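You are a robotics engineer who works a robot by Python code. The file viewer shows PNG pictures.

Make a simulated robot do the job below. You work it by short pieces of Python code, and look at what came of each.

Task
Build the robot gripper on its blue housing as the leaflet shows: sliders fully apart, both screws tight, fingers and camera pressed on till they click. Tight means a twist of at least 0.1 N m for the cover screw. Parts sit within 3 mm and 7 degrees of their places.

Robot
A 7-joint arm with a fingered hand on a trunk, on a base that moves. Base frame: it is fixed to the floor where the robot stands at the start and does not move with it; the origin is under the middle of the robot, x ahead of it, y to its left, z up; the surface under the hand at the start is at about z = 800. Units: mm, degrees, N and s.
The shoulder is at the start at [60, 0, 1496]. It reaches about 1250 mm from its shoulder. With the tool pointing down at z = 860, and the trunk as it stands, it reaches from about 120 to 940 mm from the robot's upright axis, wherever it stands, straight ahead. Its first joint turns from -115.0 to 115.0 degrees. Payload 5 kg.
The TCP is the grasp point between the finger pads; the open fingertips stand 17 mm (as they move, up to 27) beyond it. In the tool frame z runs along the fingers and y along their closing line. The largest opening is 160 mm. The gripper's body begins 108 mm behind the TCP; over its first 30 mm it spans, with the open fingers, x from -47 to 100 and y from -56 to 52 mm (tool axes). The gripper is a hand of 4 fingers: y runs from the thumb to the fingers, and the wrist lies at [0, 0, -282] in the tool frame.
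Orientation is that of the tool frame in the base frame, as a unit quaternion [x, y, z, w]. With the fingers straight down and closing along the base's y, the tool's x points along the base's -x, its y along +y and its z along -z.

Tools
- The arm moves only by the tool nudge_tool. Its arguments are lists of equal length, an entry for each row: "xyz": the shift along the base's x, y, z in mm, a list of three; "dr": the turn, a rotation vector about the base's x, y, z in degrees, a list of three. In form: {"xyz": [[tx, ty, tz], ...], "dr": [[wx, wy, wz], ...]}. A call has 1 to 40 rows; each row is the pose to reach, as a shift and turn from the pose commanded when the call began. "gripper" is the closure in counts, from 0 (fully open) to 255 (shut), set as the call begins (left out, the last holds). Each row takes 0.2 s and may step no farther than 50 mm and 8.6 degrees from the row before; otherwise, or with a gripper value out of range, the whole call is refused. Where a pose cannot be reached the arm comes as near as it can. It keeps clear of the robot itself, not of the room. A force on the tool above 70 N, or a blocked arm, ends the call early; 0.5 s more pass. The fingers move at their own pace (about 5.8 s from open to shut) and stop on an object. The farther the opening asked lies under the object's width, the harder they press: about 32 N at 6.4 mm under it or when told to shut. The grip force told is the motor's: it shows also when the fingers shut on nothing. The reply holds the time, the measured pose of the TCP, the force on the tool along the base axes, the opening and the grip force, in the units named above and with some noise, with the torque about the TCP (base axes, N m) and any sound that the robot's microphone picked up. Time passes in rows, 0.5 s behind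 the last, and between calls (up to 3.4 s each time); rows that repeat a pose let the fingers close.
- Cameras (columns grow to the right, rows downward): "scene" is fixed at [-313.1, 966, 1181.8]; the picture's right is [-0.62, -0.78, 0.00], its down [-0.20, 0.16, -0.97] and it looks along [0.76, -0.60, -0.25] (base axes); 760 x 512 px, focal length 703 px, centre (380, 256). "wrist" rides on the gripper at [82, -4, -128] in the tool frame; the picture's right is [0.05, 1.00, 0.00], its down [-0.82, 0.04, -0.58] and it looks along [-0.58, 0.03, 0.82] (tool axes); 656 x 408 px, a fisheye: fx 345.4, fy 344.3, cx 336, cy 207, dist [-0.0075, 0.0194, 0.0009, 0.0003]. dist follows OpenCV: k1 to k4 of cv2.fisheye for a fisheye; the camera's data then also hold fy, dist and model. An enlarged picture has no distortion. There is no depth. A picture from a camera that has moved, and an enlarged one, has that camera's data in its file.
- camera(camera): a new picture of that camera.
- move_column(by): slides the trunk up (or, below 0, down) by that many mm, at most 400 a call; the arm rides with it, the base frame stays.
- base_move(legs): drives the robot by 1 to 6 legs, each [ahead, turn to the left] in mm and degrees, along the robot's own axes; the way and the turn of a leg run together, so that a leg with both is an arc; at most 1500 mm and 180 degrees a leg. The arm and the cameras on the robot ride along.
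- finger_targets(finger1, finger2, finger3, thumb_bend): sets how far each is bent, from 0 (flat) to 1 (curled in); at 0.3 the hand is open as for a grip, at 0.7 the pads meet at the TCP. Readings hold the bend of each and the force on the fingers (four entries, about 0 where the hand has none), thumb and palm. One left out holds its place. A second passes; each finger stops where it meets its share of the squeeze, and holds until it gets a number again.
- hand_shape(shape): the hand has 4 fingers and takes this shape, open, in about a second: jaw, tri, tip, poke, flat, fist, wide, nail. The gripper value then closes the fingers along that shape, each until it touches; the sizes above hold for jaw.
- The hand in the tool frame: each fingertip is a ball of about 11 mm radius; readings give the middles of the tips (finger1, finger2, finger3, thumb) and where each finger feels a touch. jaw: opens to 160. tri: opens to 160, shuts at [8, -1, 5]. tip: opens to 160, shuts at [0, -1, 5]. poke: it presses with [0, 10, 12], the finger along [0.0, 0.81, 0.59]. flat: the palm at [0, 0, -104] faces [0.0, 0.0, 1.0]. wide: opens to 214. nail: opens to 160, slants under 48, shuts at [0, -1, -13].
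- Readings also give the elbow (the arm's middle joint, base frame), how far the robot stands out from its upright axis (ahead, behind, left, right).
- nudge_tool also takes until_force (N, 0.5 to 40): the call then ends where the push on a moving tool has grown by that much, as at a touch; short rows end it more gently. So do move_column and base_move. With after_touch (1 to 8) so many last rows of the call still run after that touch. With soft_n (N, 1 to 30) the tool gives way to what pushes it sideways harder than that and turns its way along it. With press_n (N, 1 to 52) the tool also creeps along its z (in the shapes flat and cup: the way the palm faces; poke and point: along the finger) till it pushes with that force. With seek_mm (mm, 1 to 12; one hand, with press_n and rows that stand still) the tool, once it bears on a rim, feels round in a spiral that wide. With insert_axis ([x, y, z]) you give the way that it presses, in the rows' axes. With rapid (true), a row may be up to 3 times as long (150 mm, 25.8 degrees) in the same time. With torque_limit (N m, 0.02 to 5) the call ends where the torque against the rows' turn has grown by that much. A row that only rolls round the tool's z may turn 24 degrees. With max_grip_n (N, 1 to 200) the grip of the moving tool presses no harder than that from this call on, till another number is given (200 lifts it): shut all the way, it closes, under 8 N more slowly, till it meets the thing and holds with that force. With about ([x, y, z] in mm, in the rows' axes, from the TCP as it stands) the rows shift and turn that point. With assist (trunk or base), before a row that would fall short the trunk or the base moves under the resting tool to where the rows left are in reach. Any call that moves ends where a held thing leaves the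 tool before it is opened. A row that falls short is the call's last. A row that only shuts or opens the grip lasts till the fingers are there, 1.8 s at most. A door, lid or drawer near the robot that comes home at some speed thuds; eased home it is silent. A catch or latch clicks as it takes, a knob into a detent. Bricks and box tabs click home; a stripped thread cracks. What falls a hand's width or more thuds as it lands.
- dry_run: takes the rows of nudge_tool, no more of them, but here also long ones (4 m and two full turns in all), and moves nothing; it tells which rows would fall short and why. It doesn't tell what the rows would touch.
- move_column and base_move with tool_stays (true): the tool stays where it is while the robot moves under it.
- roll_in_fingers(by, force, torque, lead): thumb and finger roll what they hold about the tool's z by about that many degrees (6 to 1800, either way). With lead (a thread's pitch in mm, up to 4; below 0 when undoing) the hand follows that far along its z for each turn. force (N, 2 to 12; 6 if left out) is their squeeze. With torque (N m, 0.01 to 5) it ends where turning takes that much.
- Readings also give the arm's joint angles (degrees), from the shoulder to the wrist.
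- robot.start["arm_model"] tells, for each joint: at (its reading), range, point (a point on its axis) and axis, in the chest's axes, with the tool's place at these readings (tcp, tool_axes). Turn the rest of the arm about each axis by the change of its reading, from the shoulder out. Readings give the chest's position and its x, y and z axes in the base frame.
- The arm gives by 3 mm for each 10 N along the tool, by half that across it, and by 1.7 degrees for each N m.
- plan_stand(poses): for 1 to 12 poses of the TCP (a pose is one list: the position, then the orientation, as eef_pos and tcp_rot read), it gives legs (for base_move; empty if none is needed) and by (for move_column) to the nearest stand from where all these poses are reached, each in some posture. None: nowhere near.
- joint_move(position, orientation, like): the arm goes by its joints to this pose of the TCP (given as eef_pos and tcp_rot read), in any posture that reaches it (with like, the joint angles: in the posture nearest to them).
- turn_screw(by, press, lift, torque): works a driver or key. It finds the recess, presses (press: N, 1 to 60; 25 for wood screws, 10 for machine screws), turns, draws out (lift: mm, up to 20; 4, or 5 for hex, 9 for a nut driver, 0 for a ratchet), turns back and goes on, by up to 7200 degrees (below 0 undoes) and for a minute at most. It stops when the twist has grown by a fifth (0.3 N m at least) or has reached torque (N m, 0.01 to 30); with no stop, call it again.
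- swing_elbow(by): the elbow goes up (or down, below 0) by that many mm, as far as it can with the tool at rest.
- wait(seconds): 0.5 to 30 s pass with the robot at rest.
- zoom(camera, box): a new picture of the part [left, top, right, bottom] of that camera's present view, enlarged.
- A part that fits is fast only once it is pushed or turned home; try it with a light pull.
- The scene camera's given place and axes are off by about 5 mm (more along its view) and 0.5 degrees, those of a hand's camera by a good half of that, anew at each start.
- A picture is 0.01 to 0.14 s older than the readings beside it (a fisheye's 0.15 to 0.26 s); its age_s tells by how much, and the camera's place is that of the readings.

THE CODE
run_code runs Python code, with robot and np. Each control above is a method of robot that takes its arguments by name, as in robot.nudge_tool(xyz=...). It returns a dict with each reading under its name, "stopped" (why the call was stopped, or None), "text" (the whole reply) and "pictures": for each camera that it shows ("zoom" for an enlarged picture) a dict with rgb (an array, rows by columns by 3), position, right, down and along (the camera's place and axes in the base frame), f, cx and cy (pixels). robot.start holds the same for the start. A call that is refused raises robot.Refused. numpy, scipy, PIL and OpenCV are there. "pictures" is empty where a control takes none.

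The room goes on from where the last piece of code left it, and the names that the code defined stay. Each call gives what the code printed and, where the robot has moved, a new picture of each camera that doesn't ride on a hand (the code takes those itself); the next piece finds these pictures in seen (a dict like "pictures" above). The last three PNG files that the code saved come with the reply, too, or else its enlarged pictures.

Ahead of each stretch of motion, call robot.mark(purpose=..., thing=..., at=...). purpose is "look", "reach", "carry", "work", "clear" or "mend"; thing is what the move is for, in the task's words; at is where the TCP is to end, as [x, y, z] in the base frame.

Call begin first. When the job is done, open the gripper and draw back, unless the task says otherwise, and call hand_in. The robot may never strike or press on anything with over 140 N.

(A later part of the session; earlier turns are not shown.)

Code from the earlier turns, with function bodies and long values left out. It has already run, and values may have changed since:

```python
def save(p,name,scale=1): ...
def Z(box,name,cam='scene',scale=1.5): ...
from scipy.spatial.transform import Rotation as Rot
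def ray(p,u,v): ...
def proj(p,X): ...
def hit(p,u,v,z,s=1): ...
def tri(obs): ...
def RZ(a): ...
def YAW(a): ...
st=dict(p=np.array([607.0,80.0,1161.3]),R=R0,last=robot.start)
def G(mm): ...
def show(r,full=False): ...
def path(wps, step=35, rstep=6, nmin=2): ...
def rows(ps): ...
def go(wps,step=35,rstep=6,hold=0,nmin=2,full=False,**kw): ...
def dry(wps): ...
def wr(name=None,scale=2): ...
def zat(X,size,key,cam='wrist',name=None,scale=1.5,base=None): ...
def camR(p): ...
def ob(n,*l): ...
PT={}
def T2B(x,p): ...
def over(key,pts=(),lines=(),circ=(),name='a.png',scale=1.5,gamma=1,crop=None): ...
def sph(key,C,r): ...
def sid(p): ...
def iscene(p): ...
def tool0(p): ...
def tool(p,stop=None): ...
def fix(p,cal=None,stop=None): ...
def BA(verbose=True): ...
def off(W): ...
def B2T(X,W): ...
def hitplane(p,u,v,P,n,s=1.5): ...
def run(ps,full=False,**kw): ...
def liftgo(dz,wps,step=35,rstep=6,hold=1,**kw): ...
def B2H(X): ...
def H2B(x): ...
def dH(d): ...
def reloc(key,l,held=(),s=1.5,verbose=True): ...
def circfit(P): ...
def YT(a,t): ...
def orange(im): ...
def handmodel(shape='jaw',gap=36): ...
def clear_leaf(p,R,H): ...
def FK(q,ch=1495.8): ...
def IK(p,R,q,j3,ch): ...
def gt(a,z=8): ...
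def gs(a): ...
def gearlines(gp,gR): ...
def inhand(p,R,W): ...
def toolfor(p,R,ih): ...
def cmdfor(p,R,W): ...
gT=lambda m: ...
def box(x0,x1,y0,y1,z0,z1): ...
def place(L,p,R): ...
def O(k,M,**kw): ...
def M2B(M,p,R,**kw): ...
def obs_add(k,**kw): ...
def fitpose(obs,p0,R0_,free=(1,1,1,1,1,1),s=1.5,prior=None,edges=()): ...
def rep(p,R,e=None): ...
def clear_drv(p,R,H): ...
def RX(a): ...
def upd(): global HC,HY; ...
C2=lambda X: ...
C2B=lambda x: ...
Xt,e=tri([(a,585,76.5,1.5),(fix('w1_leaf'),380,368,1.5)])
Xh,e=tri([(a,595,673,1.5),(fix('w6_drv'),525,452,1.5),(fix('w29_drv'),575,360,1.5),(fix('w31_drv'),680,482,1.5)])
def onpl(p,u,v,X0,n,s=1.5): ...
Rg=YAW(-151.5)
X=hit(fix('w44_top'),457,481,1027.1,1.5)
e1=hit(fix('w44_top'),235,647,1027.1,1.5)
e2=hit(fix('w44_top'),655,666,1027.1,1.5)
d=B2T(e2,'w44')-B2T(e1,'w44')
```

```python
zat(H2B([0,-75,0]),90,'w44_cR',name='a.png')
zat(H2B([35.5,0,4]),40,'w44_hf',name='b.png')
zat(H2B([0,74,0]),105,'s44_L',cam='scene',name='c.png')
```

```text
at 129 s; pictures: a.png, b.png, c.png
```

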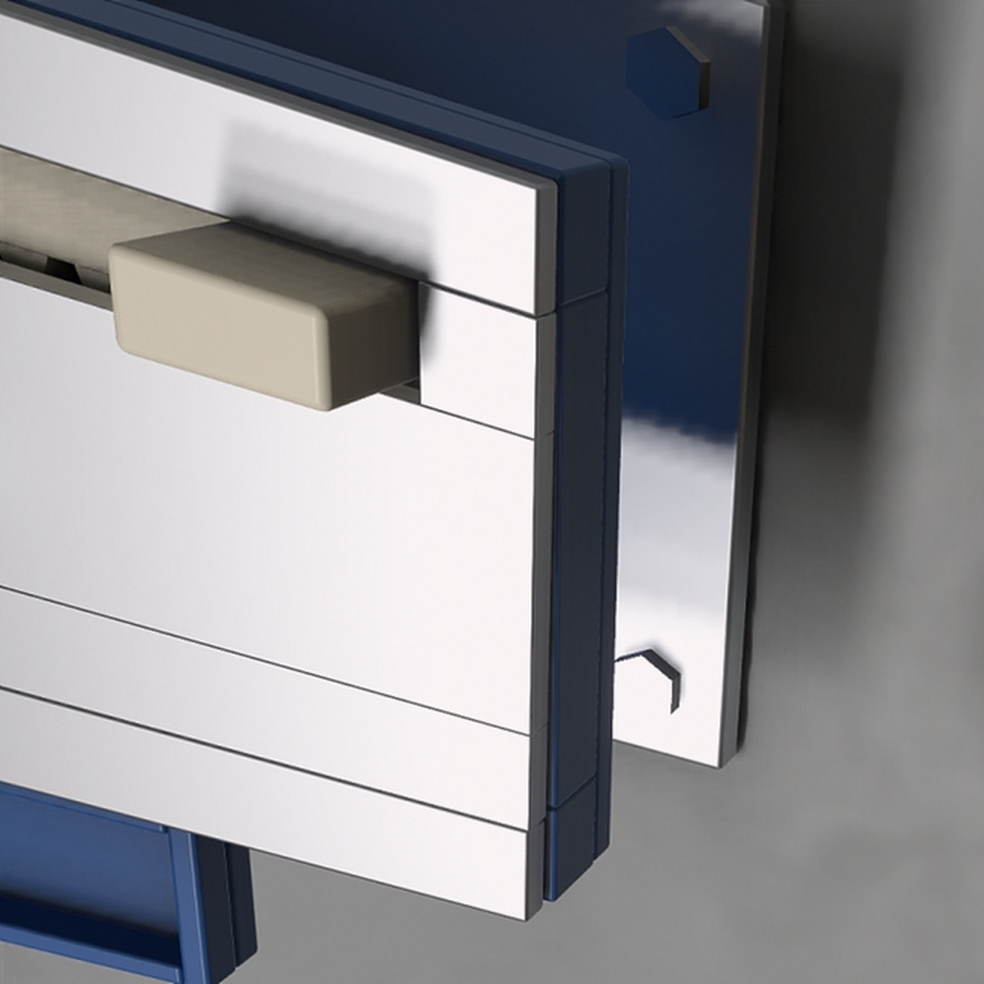

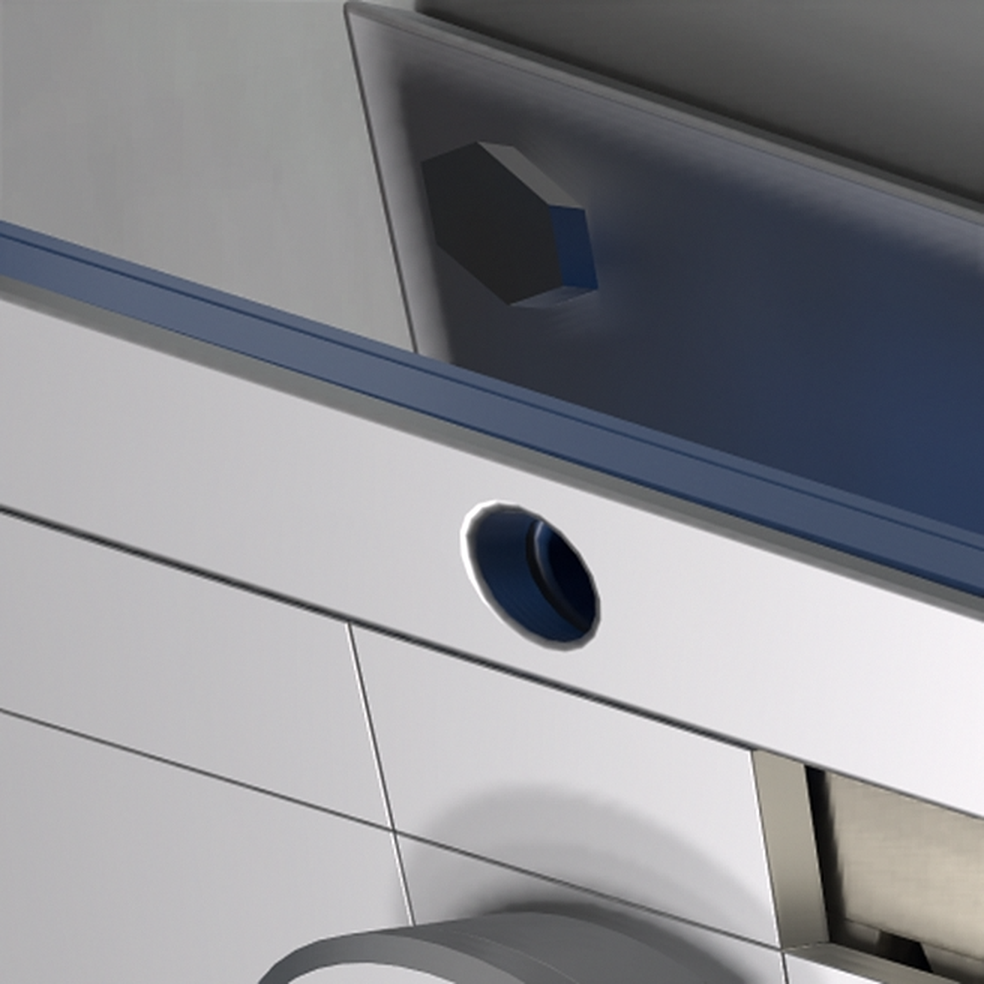

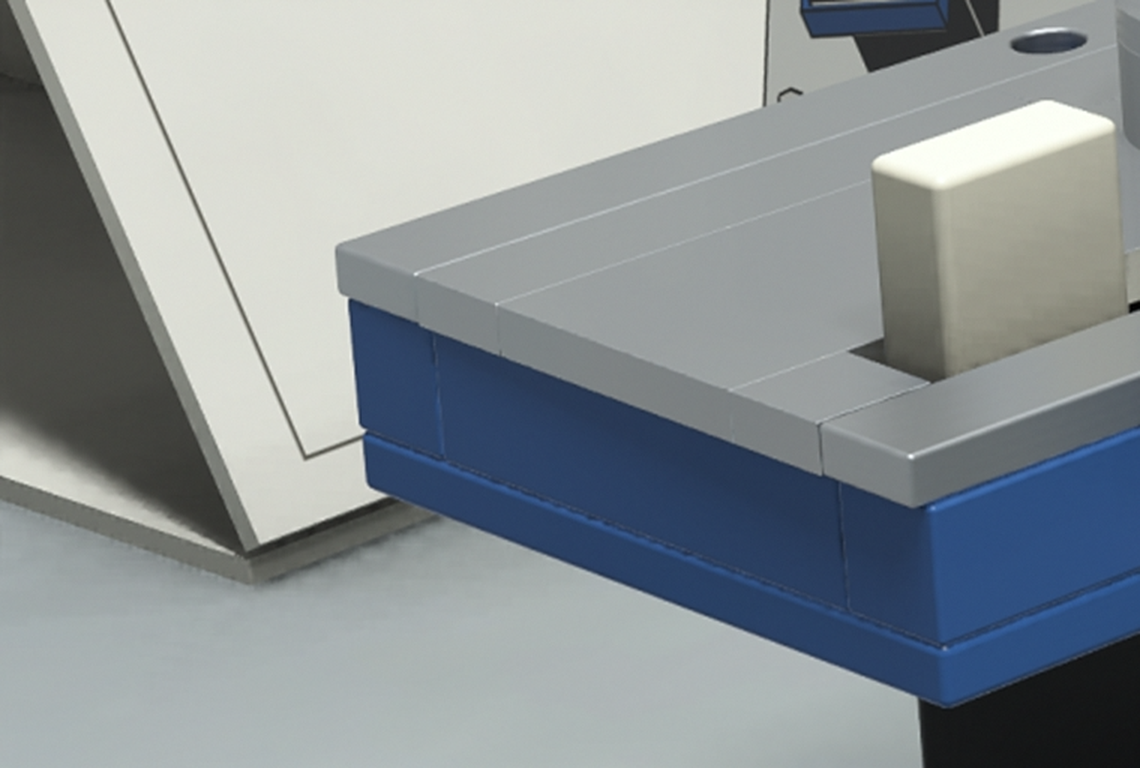

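```python
pg=st['p']+Rg.apply([0,-0.5,28])
r=go([(pg,Rg)],12,hold=0,gripper=G(50))
r=run([(pg,Rg)]*8,gripper=255,max_grip_n=200,full=True)
zat([499,457,945],290,'s45',cam='scene',name='a.png')
wr('b.png')
```

```text
t 130.3 cmd [496.96 457.14 961.6 ] meas [496.8, 456.1, 961.4] rerr [ 0.11  0.03 -0.15] F [-0.3, -0.1, 0.3] T [0.0, -0.01, 0.0] gap 48.8 grip 0.0 stop None
   {"joints allow a turn about the tool's z of": [120.0, -330.0]}
t 134.6 cmd [496.96 457.14 961.6 ] meas [496.3, 456.3, 961.0] rerr [-0.03  0.11 -0.15] F [1.2, 0.0, -1.6] T [-0.04, 0.01, -0.02] gap 22.3 grip 31.9 stop None
   {'mean force': [-0.07, -0.12, 0.08], 'touch': [[20.5, 19.8, -10.8], [0.9, 22.7, 6.5], [-20.6, 20.7, -10.7], [0.1, -19.2, 2.9]], "joints allow a turn about the tool's z of": [120.0, -330.0]}
time: 134.6
eef_pos: [496.3, 456.3, 961.0]
tcp_rot: [0.97, 0.245, -0.001, 0.0]
wrist_force: [1.2, 0.0, -1.6]
mean force: [-0.07, -0.12, 0.08]
torque: [-0.04, 0.01, -0.02]
finger_gap: 22.3
grasp_force: 31.9
shape: jaw
bend: [0.73, 0.6, 0.73, 0.61]
finger forces: [6.0, 15.5, 5.7, 0.1, 25.1, 0.0]
fingertips: [[30.0, 1.6, 3.9], [-0.5, 30.8, 6.4], [-30.4, 2.5, 3.3], [-0.1, -28.1, 3.1]]
touch: [[20.5, 19.8, -10.8], [0.9, 22.7, 6.5], [-20.6, 20.7, -10.7], [0.1, -19.2, 2.9]]
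joint angles: [-54.1, 48.9, -10.1, 107.3, 18.1, 25.3, 92.6]
elbow: [301.5, 324.4, 1639.9]
joints allow a turn about the tool's z of: [120.0, -330.0]
trunk travel left (down, up): [-700.0, 290.0]
robot x, y, heading: [0.7, -1.3, -0.1]
stands out: [593.0, 310.0, 537.0, 350.0]
chest position: [0.7, -0.3, 1346.2]
chest axes: [[1.0, 0.0, -0.0002], [0.0, 1.0, -0.0005], [0.0002, 0.0005, 1.0]]
at 135 s; pictures: scene, a.png, b.png
```

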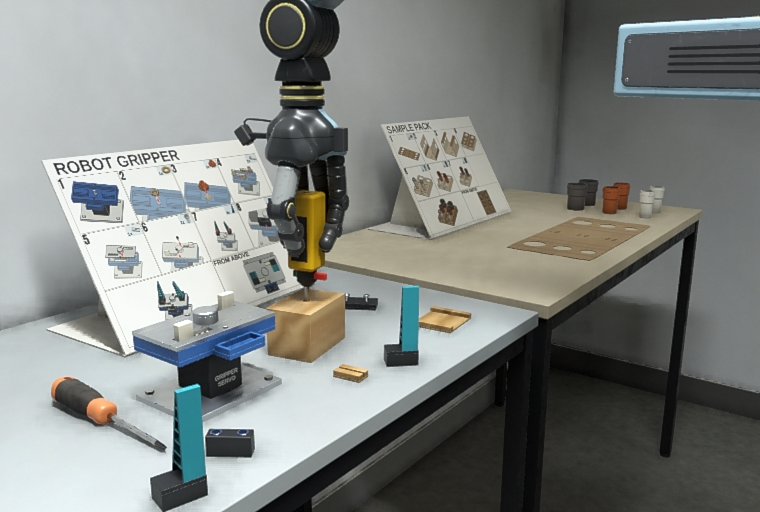

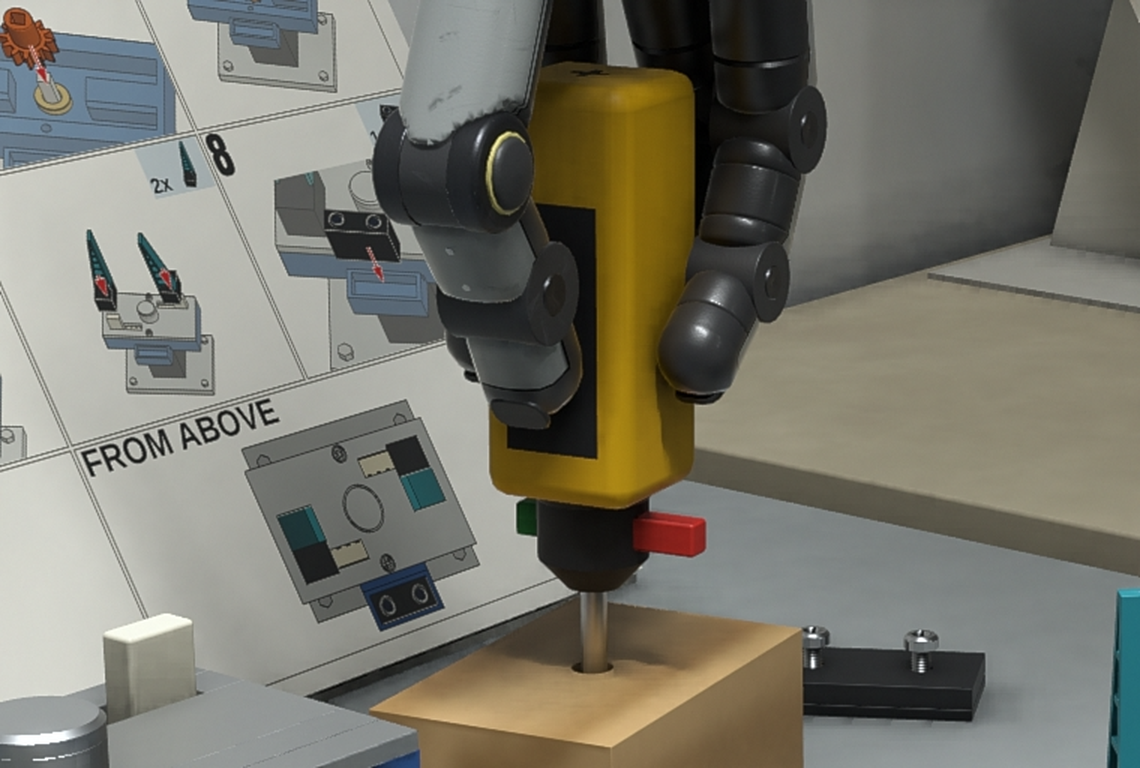

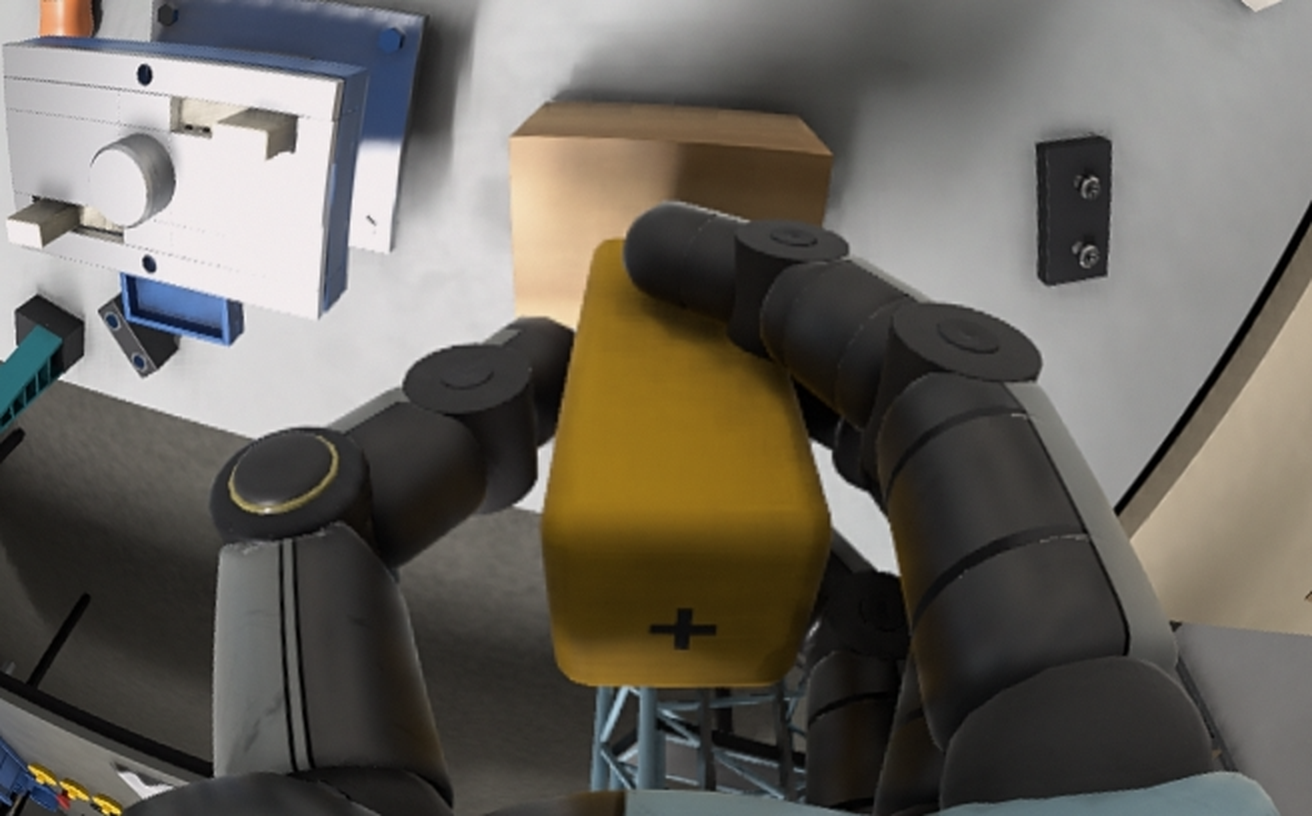

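```python
zat([499,457,975],120,'w45',name='c.png')
PGRASP=(st['p'].copy(),st['R'],np.array(st['last']['eef_pos']))
robot.mark(purpose='carry',thing='electric screwdriver to the first screw',at=[587,282,965])
r=liftgo([4,12,24,40,58,76,90],[([530,400,1058],Rg),([570,315,1035],Rg),([586.5,282.5,995],Rg)],step=30,hold=3,full=True)
zat([589,282,900],330,'s46_all',cam='scene',name='a.png')
zat([589,282,840],130,'s46',cam='scene',name='b.png')
zat(st['p']+[0,0,10],120,'w46',name='c.png')
```

```text
t 139.3 cmd [586.5 282.5 995. ] meas [585.5, 281.7, 996.4] rerr [ 0.11  0.03 -0.15] F [0.3, 0.0, -3.6] T [0.04, 0.01, 0.02] gap 21.4 grip 31.4 stop None
   {'mean force': [0.39, -0.03, -3.44], 'touch': [[21.0, 21.1, -10.7], [-0.5, 24.8, 6.0], [-21.5, 20.3, -11.4], [-0.3, -17.9, 2.1]], "joints allow a turn about the tool's z of": [140.0, -320.0]}
time: 139.3
eef_pos: [585.5, 281.7, 996.4]
tcp_rot: [0.97, 0.245, 0.0, -0.001]
wrist_force: [0.3, 0.0, -3.6]
mean force: [0.39, -0.03, -3.44]
torque: [0.04, 0.01, 0.02]
finger_gap: 21.4
grasp_force: 31.4
shape: jaw
bend: [0.73, 0.6, 0.72, 0.61]
finger forces: [5.5, 18.4, 5.8, 0.0, 24.7, 0.0]
fingertips: [[30.2, 2.0, 5.1], [-0.5, 30.8, 6.4], [-29.7, 3.5, 5.0], [-0.1, -28.1, 3.1]]
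touch: [[21.0, 21.1, -10.7], [-0.5, 24.8, 6.0], [-21.5, 20.3, -11.4], [-0.3, -17.9, 2.1]]
joint angles: [-36.1, 43.3, -10.0, 113.4, 16.9, 24.6, 75.0]
elbow: [366.0, 213.2, 1677.0]
joints allow a turn about the tool's z of: [140.0, -320.0]
trunk travel left (down, up): [-700.0, 290.0]
robot x, y, heading: [0.7, -1.3, -0.1]
stands out: [683.0, 310.0, 422.0, 350.0]
chest position: [0.7, -0.6, 1346.2]
chest axes: [[1.0, 0.0, -0.0002], [0.0, 1.0, -0.0003], [0.0002, 0.0003, 1.0]]
at 139 s; pictures: scene, a.png, b.png, c.png
```

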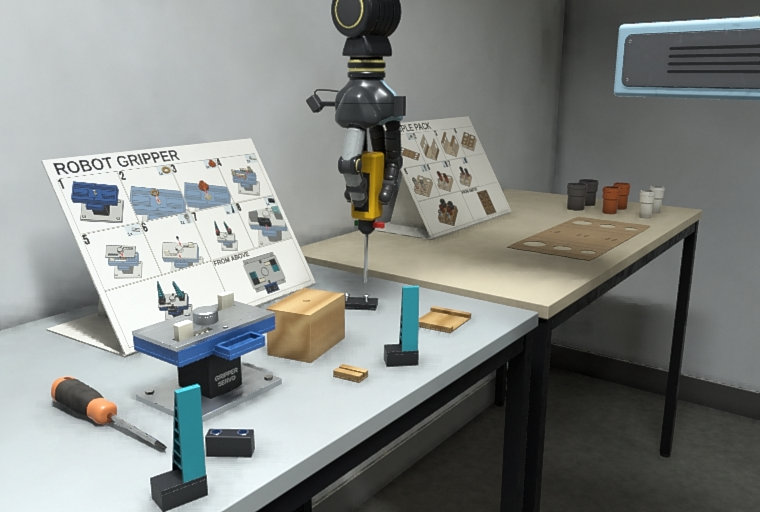

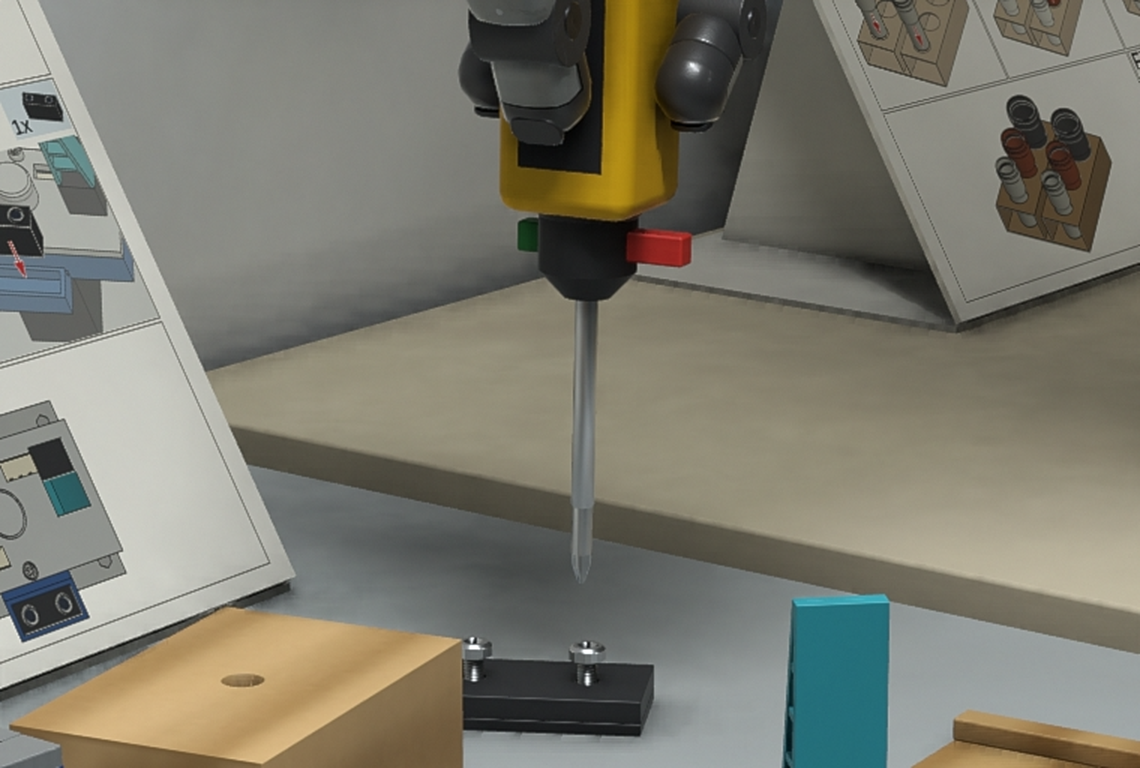

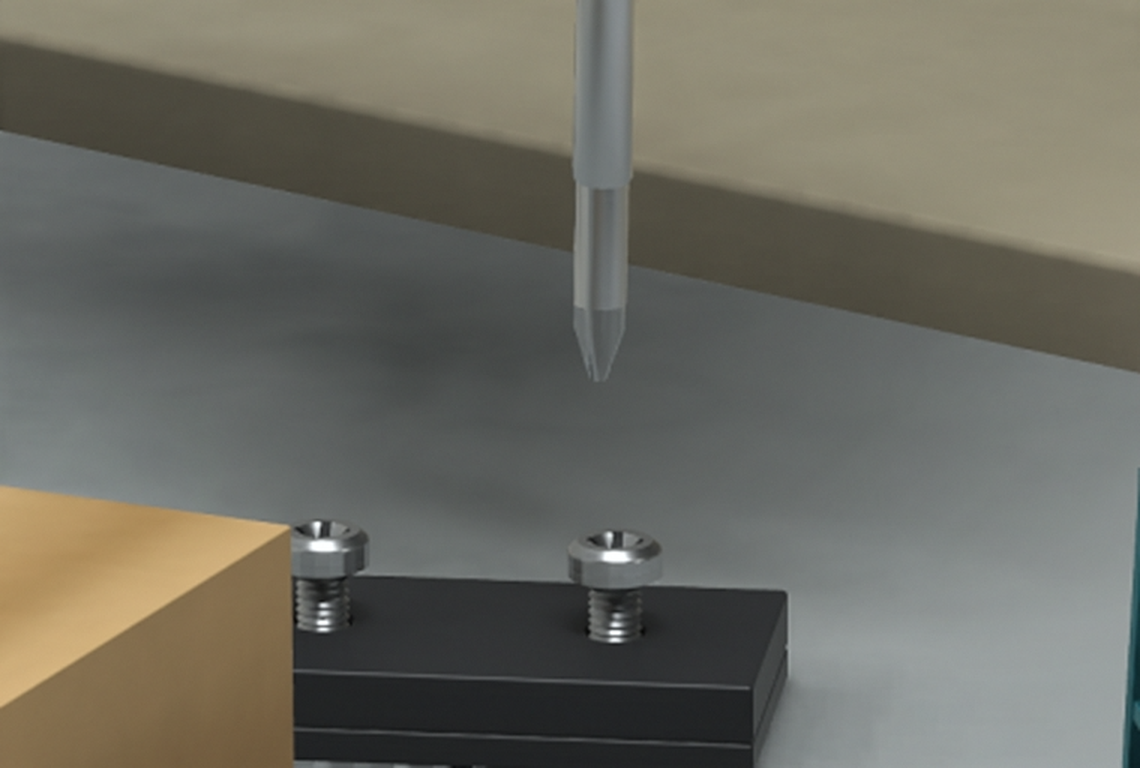

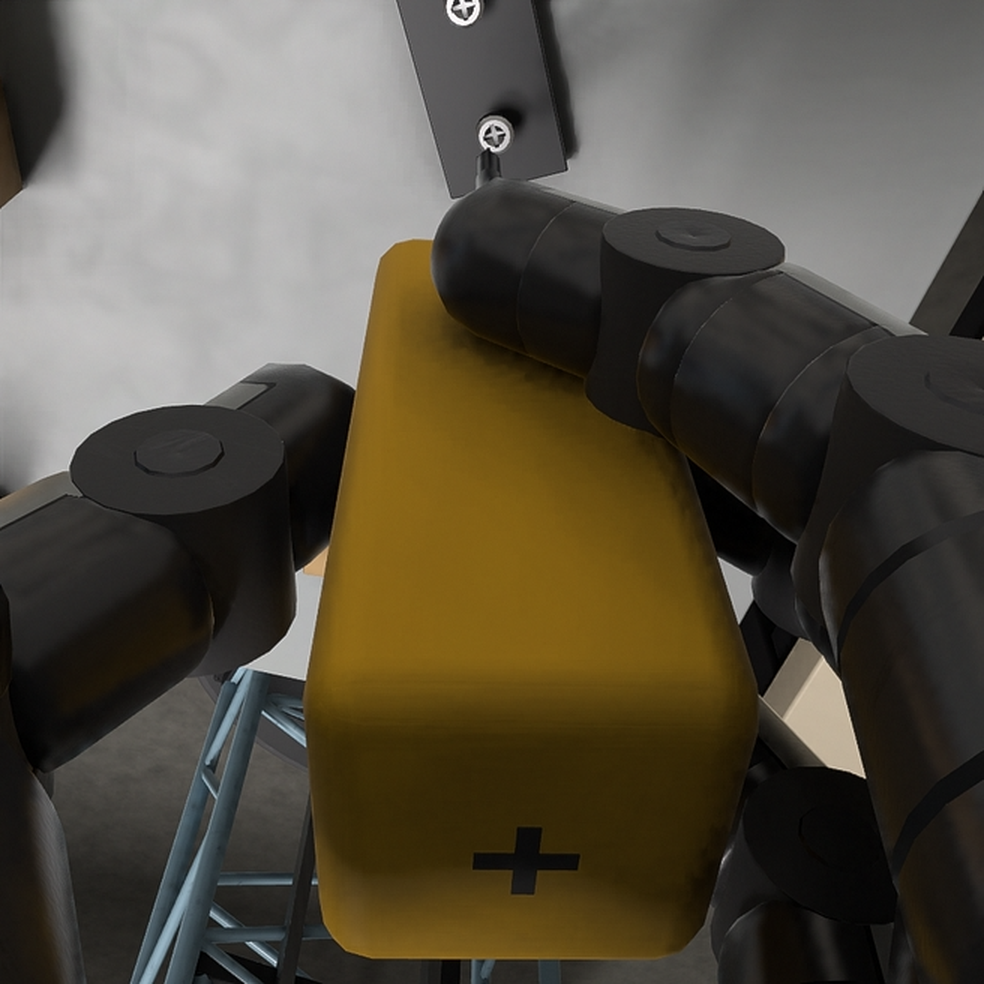

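```python
zat([595,286,830],70,'w46_tip',name='a.png')
```

```text
at 139 s; pictures: a.png
```

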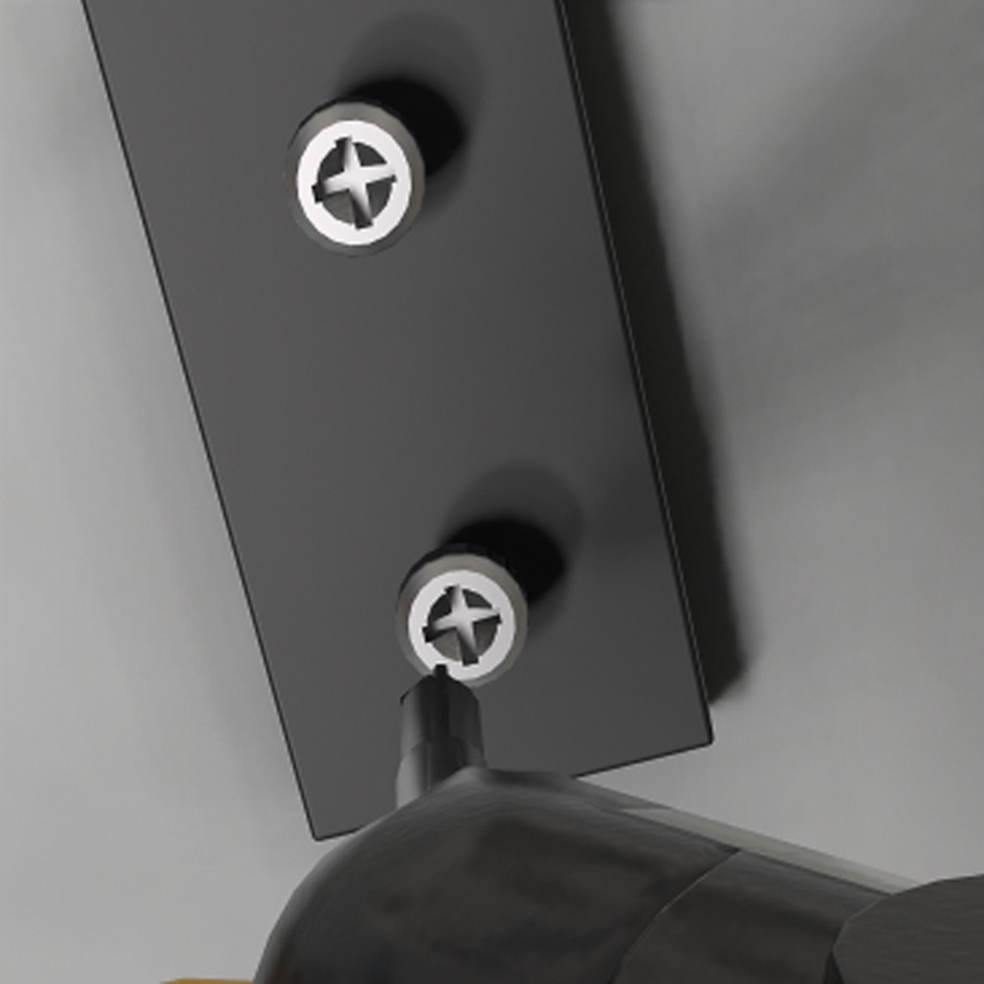

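```python
for nm,u1,u2,u3 in [('screw2',(453,348),(452,437),(354,183)),('screw1',(798,360),(415,718.5),(462,624))]:
    print(nm,tri([(fix('s44_screws'),*u1,1.5),(fix('w46_tip'),*u3,1.5)]))
    X,e=tri([(fix('s44_screws'),*u1,1.5),(fix('s44_screws'),*u1,1.5),(fix('s44_screws'),*u1,1.5),(fix('w44_screws'),*u2,1.5),(fix('w46_tip'),*u3,1.5)]); print(nm,X,e)
    o,d=ray(fix('s44_screws'),u1[0]/1.5,u1[1]/1.5); PT[nm]=o+d*((X-o)@d)
reloc('w46_tip',[('screw2',354,183),('screw1',462,624)])
tip,e=tri([(fix('s46'),597,380,1.5),(fix('w46_tip'),441,674,1.5)]); print('tip',tip,e,'in tool',B2T(tip,'w46_tip'),'to screw',PT['screw1']-tip)
TIP=B2T(tip,'w46_tip')
t,R=tool('w46')
o,d=ray(fix('w46'),526/1.5,861/1.5); ot=R.inv().apply(o-t); dt=R.inv().apply(d)
for zt in (-65,-66,-67): print('top in tool',ot+dt*(zt-ot[2])/dt[2])
zat([589,282,1000],200,'s46_top',cam='scene',name='a.png')
```

```text
screw2 (array([611.23, 306.68, 823.62]), [0.28, 0.28])
screw2 [611.83 306.71 823.4 ] [0.1, 0.1, 0.1, 1.08, 0.83]
screw1 (array([587.49, 282.49, 823.64]), [0.32, 0.32])
screw1 [588.11 282.54 823.37] [0.1, 0.1, 0.1, 1.16, 0.9]
reloc [ 0.65  0.18 -0.31  0.01 -0.02 -0.  ] res [0.03 0.04] tool [587.39 281.89 997.19] cmd-tool [-0.89  0.61 -2.19]
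tip [588.6  284.51 842.96] [0.06, 0.06] in tool [  2.26  -1.44 154.23] to screw [ -0.54  -2.06 -19.55]
top in tool [ -2.98   5.03 -65.  ]
top in tool [ -1.65   4.92 -66.  ]
top in tool [ -0.32   4.81 -67.  ]
at 139 s; pictures: a.png
```

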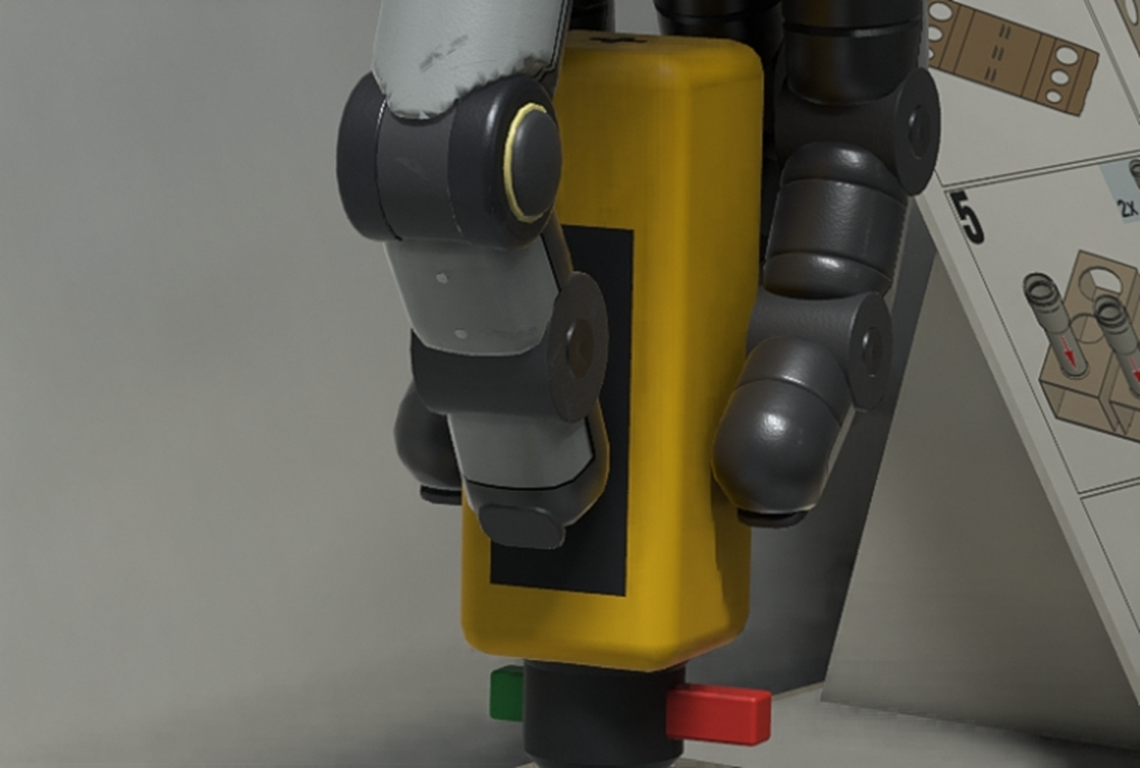

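```python
top,e=tri([(fix('s46_top'),618,39.5,1.5),(fix('w46'),526,861,1.5)]); TOP=B2T(top,'w46'); print(TOP,e,np.linalg.norm(TOP-TIP))
def upright(W,TOP,TIP,frac=1):
    t,R=tool(W); a=R.apply(TIP-TOP); a/=np.linalg.norm(a); w=np.cross(a,[0,0,-1]); return Rot.from_rotvec(w*frac)*R
Rw=upright('w46',TOP,TIP); print((Rw*tool('w46')[1].inv()).as_rotvec(degrees=True))
pt=PT['screw1']+[0,0,5.5]-Rw.apply(TIP)
pc_,Rc_=cmdfor(pt,Rw,'w46')
r=go([(pc_,Rc_)],8,hold=3)
zat([589,282,835],110,'s47',cam='scene',name='a.png')
zat([590,283,828],60,'w47_tip',name='b.png')
```

```text
[ -0.81   4.74 -66.2 ] [0.37, 0.37] 220.53648740251768
[-1.89 -0.09 -0.  ]
t 140.8 cmd [585.7  285.54 980.95] meas [584.1, 285.4, 982.1] rerr [ 0.11  0.11 -0.12] F [0.4, -0.8, -3.8] T [0.03, 0.0, 0.03] gap 21.8 grip 31.8 stop None
   {'mean force': [0.17, 0.29, -2.95], 'touch': [[21.2, 20.9, -11.2], [0.5, 23.9, 5.7], [-20.8, 20.6, -11.4], [0.3, -18.2, 3.5]], "joints allow a turn about the tool's z of": [140.0, -320.0]}
at 141 s; pictures: scene, a.png, b.png
```

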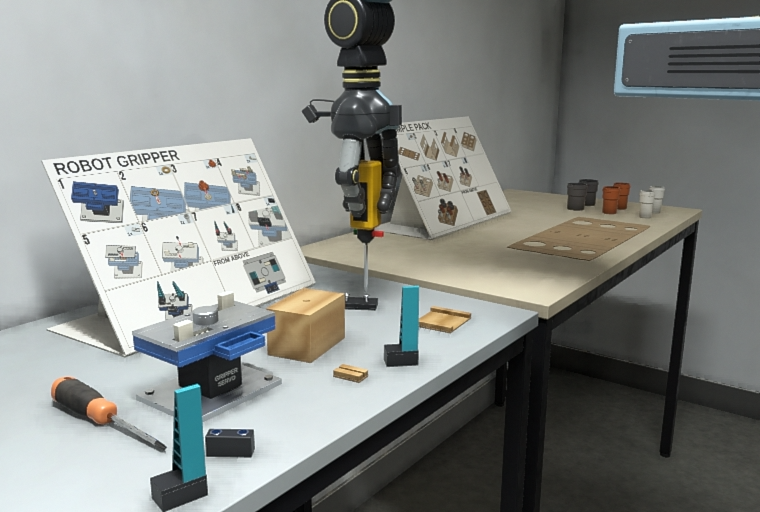

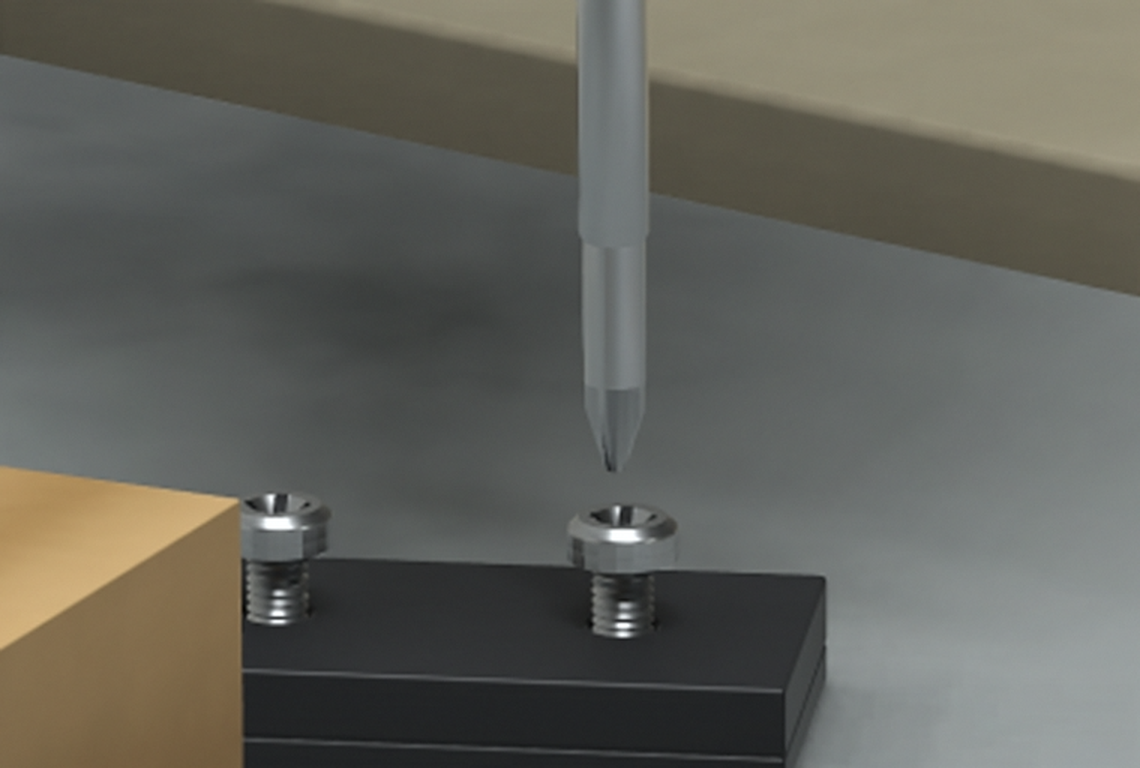

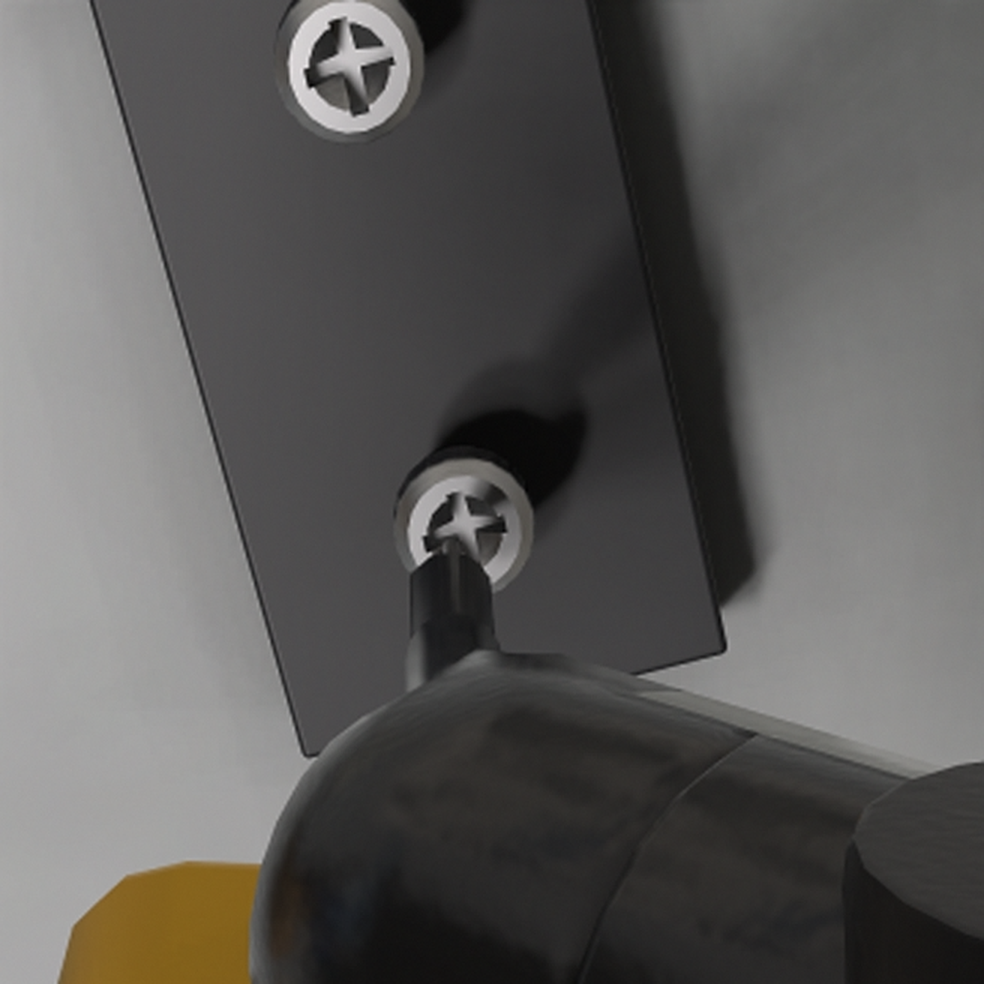

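```python
reloc('w47_tip',[('screw2',350,66),('screw1',464,530)])
tip,e=tri([(fix('s47'),612,471,1.5),(fix('w47_tip'),452,547,1.5)]); print('tip',tip,e,'in tool',B2T(tip,'w47_tip'),'to screw',PT['screw1']-tip)
def ctl(r,full=True):
    # after a control other than nudge_tool: keep the command/measure offset
    st['p']=np.array(r['eef_pos'],float); st['R']=Rot.from_quat(r['tcp_rot']); return show(r,full)
robot.mark(purpose='work',thing='pick up the first screw on the magnetic bit',at=[585,285,995])
r=ctl(robot.turn_screw(by=360,press=5,lift=20))
zat([589,282,835],110,'s48',cam='scene',name='a.png')
zat([590,283,835],60,'w48_tip',name='b.png')
zat(st['p']+[0,0,10],120,'w48',name='c.png')
```

```text
reloc [-0.63 -0.06  0.71 -0.01  0.02  0.01] res [0.11 0.12] tool [585.4  286.14 981.6 ] cmd-tool [ 0.3  -0.6  -0.65]
tip [587.91 283.71 828.44] [0.19, 0.19] in tool [  3.17  -1.13 153.16] to screw [ 0.15 -1.25 -5.04]
t 214.2 cmd [ 588.2  288.9 1011.9] meas [588.2, 288.9, 1011.9] rerr [0. 0. 0.] F [-0.2, -0.4, -3.0] T [0.05, -0.02, 0.04] gap 22.2 grip 31.9 stop nothing hangs on the bit
   {'mean force': [-0.15, 0.08, -3.18], 'touch': [[21.2, 20.3, -13.8], [0.3, 24.4, 6.3], [-22.5, 20.7, -11.9], [-0.3, -18.4, 2.8]], 'turned': 0.0}
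time: 214.2
eef_pos: [588.2, 288.9, 1011.9]
tcp_rot: [0.946, -0.324, -0.004, 0.015]
wrist_force: [-0.2, -0.4, -3.0]
mean force: [-0.15, 0.08, -3.18]
torque: [0.05, -0.02, 0.04]
finger_gap: 22.2
grasp_force: 31.9
shape: jaw
bend: [0.75, 0.6, 0.73, 0.61]
finger forces: [5.6, 13.4, 8.9, 0.0, 25.2, 0.0]
fingertips: [[29.8, -3.4, 0.7], [-0.5, 30.8, 6.4], [-30.2, 2.5, 4.0], [-0.1, -26.7, 3.0]]
touch: [[21.2, 20.3, -13.8], [0.3, 24.4, 6.3], [-22.5, 20.7, -11.9], [-0.3, -18.4, 2.8]]
joint angles: [-51.6, 46.1, -28.7, 111.6, 37.2, 33.5, 125.7]
elbow: [316.5, 288.3, 1663.8]
trunk travel left (down, up): [-700.0, 290.0]
robot x, y, heading: [0.7, -1.3, -0.1]
stands out: [685.0, 310.0, 422.0, 350.0]
chest position: [0.7, -0.6, 1346.2]
chest axes: [[1.0, 0.0, -0.0002], [0.0, 1.0, -0.0003], [0.0002, 0.0003, 1.0]]
turned: 0.0
stopped: nothing hangs on the bit
at 214 s; pictures: scene, a.png, b.png, c.png
```

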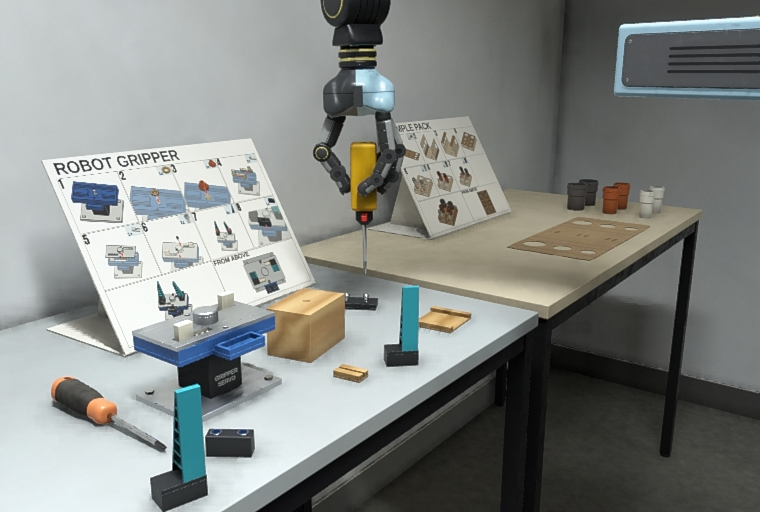

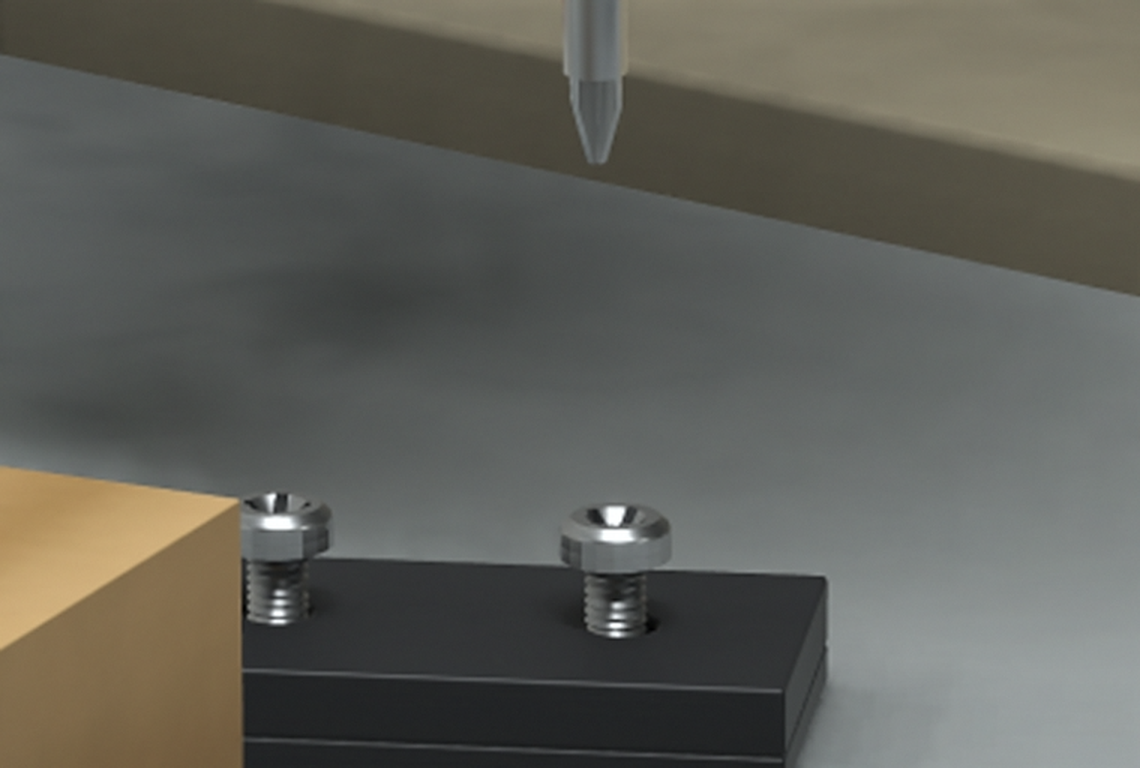

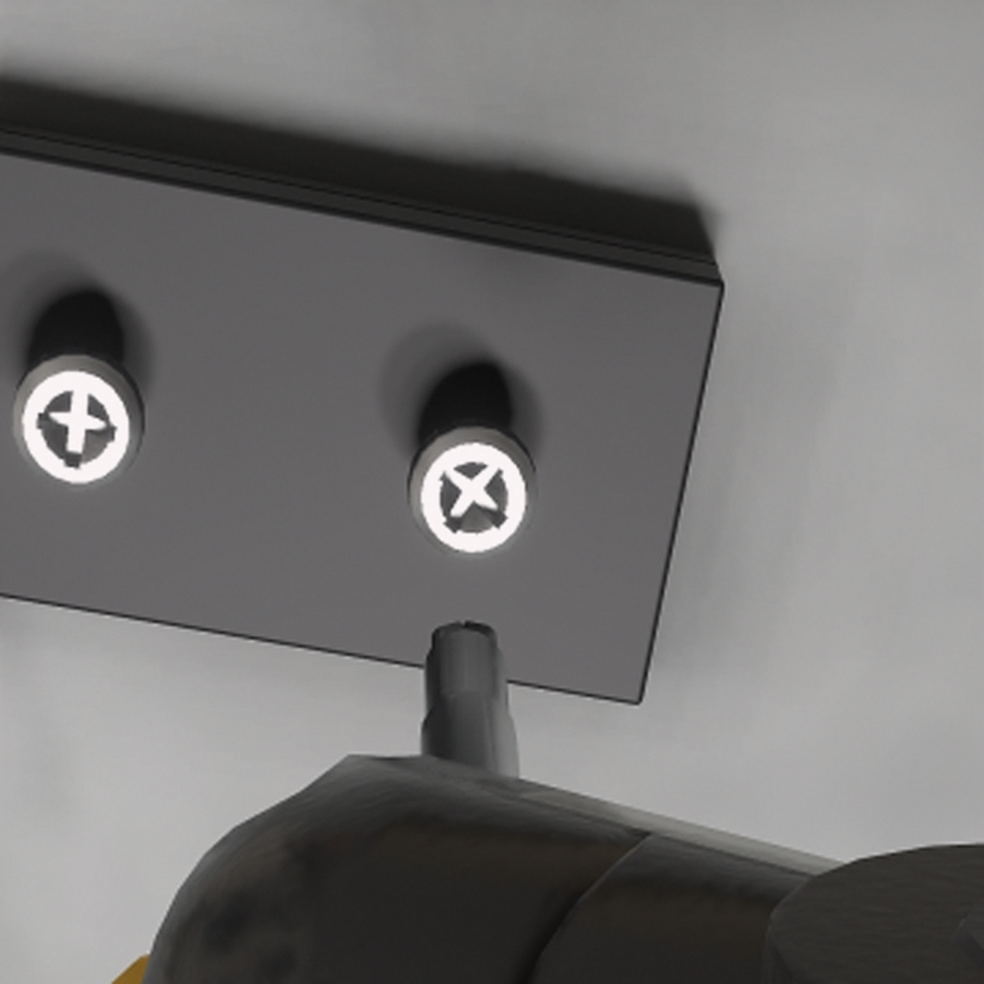

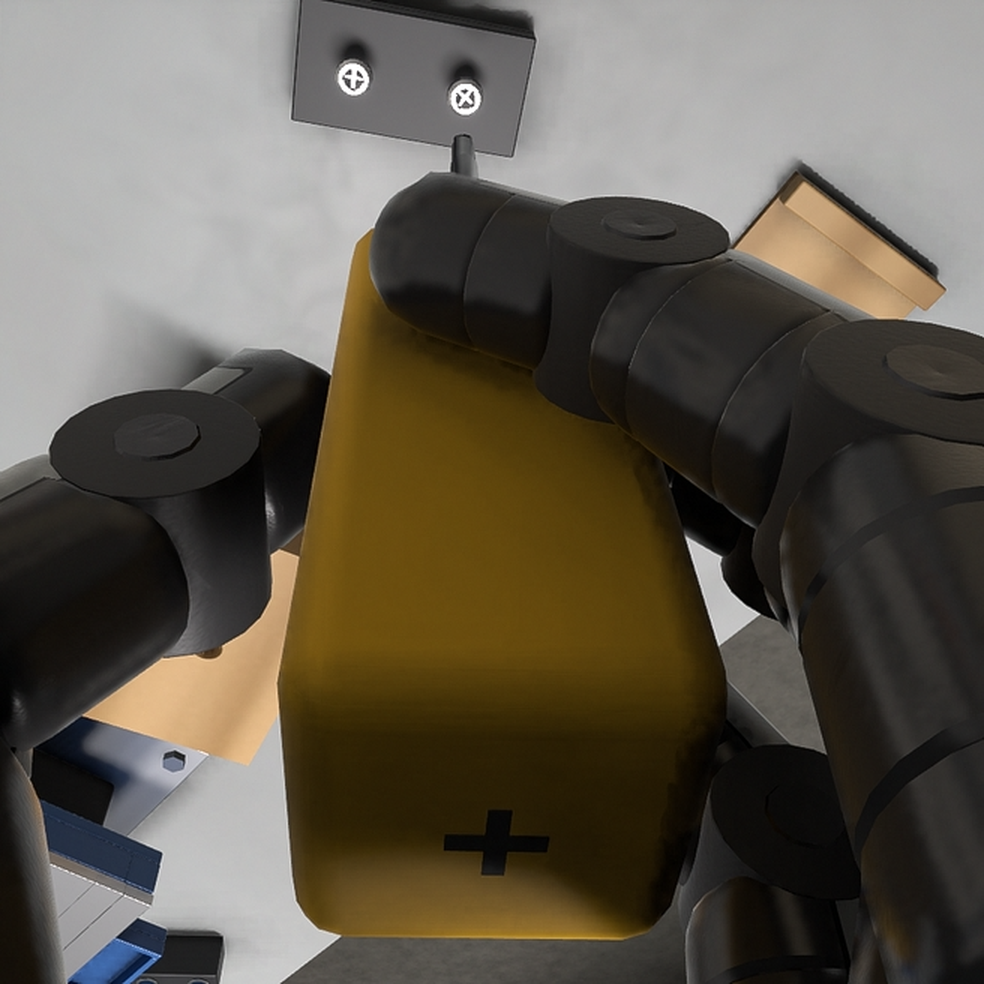

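```python
tp=T2B(TIP,'w48_tip'); print(tp)
p=zat(tp+[0,0,4],40,'s48_tip',cam='scene',name='a.png')
p=zat(tp,22,'w48_tip2',name='b.png')
over('w48_tip2',name='b.png',gamma=.6)
over('w47_tip',name='c.png',gamma=.5,scale=4.5,crop=(1000,1300,1800,2100))
```

```text
[589.61 285.79 858.12]
at 214 s; pictures: a.png, b.png, c.png
```

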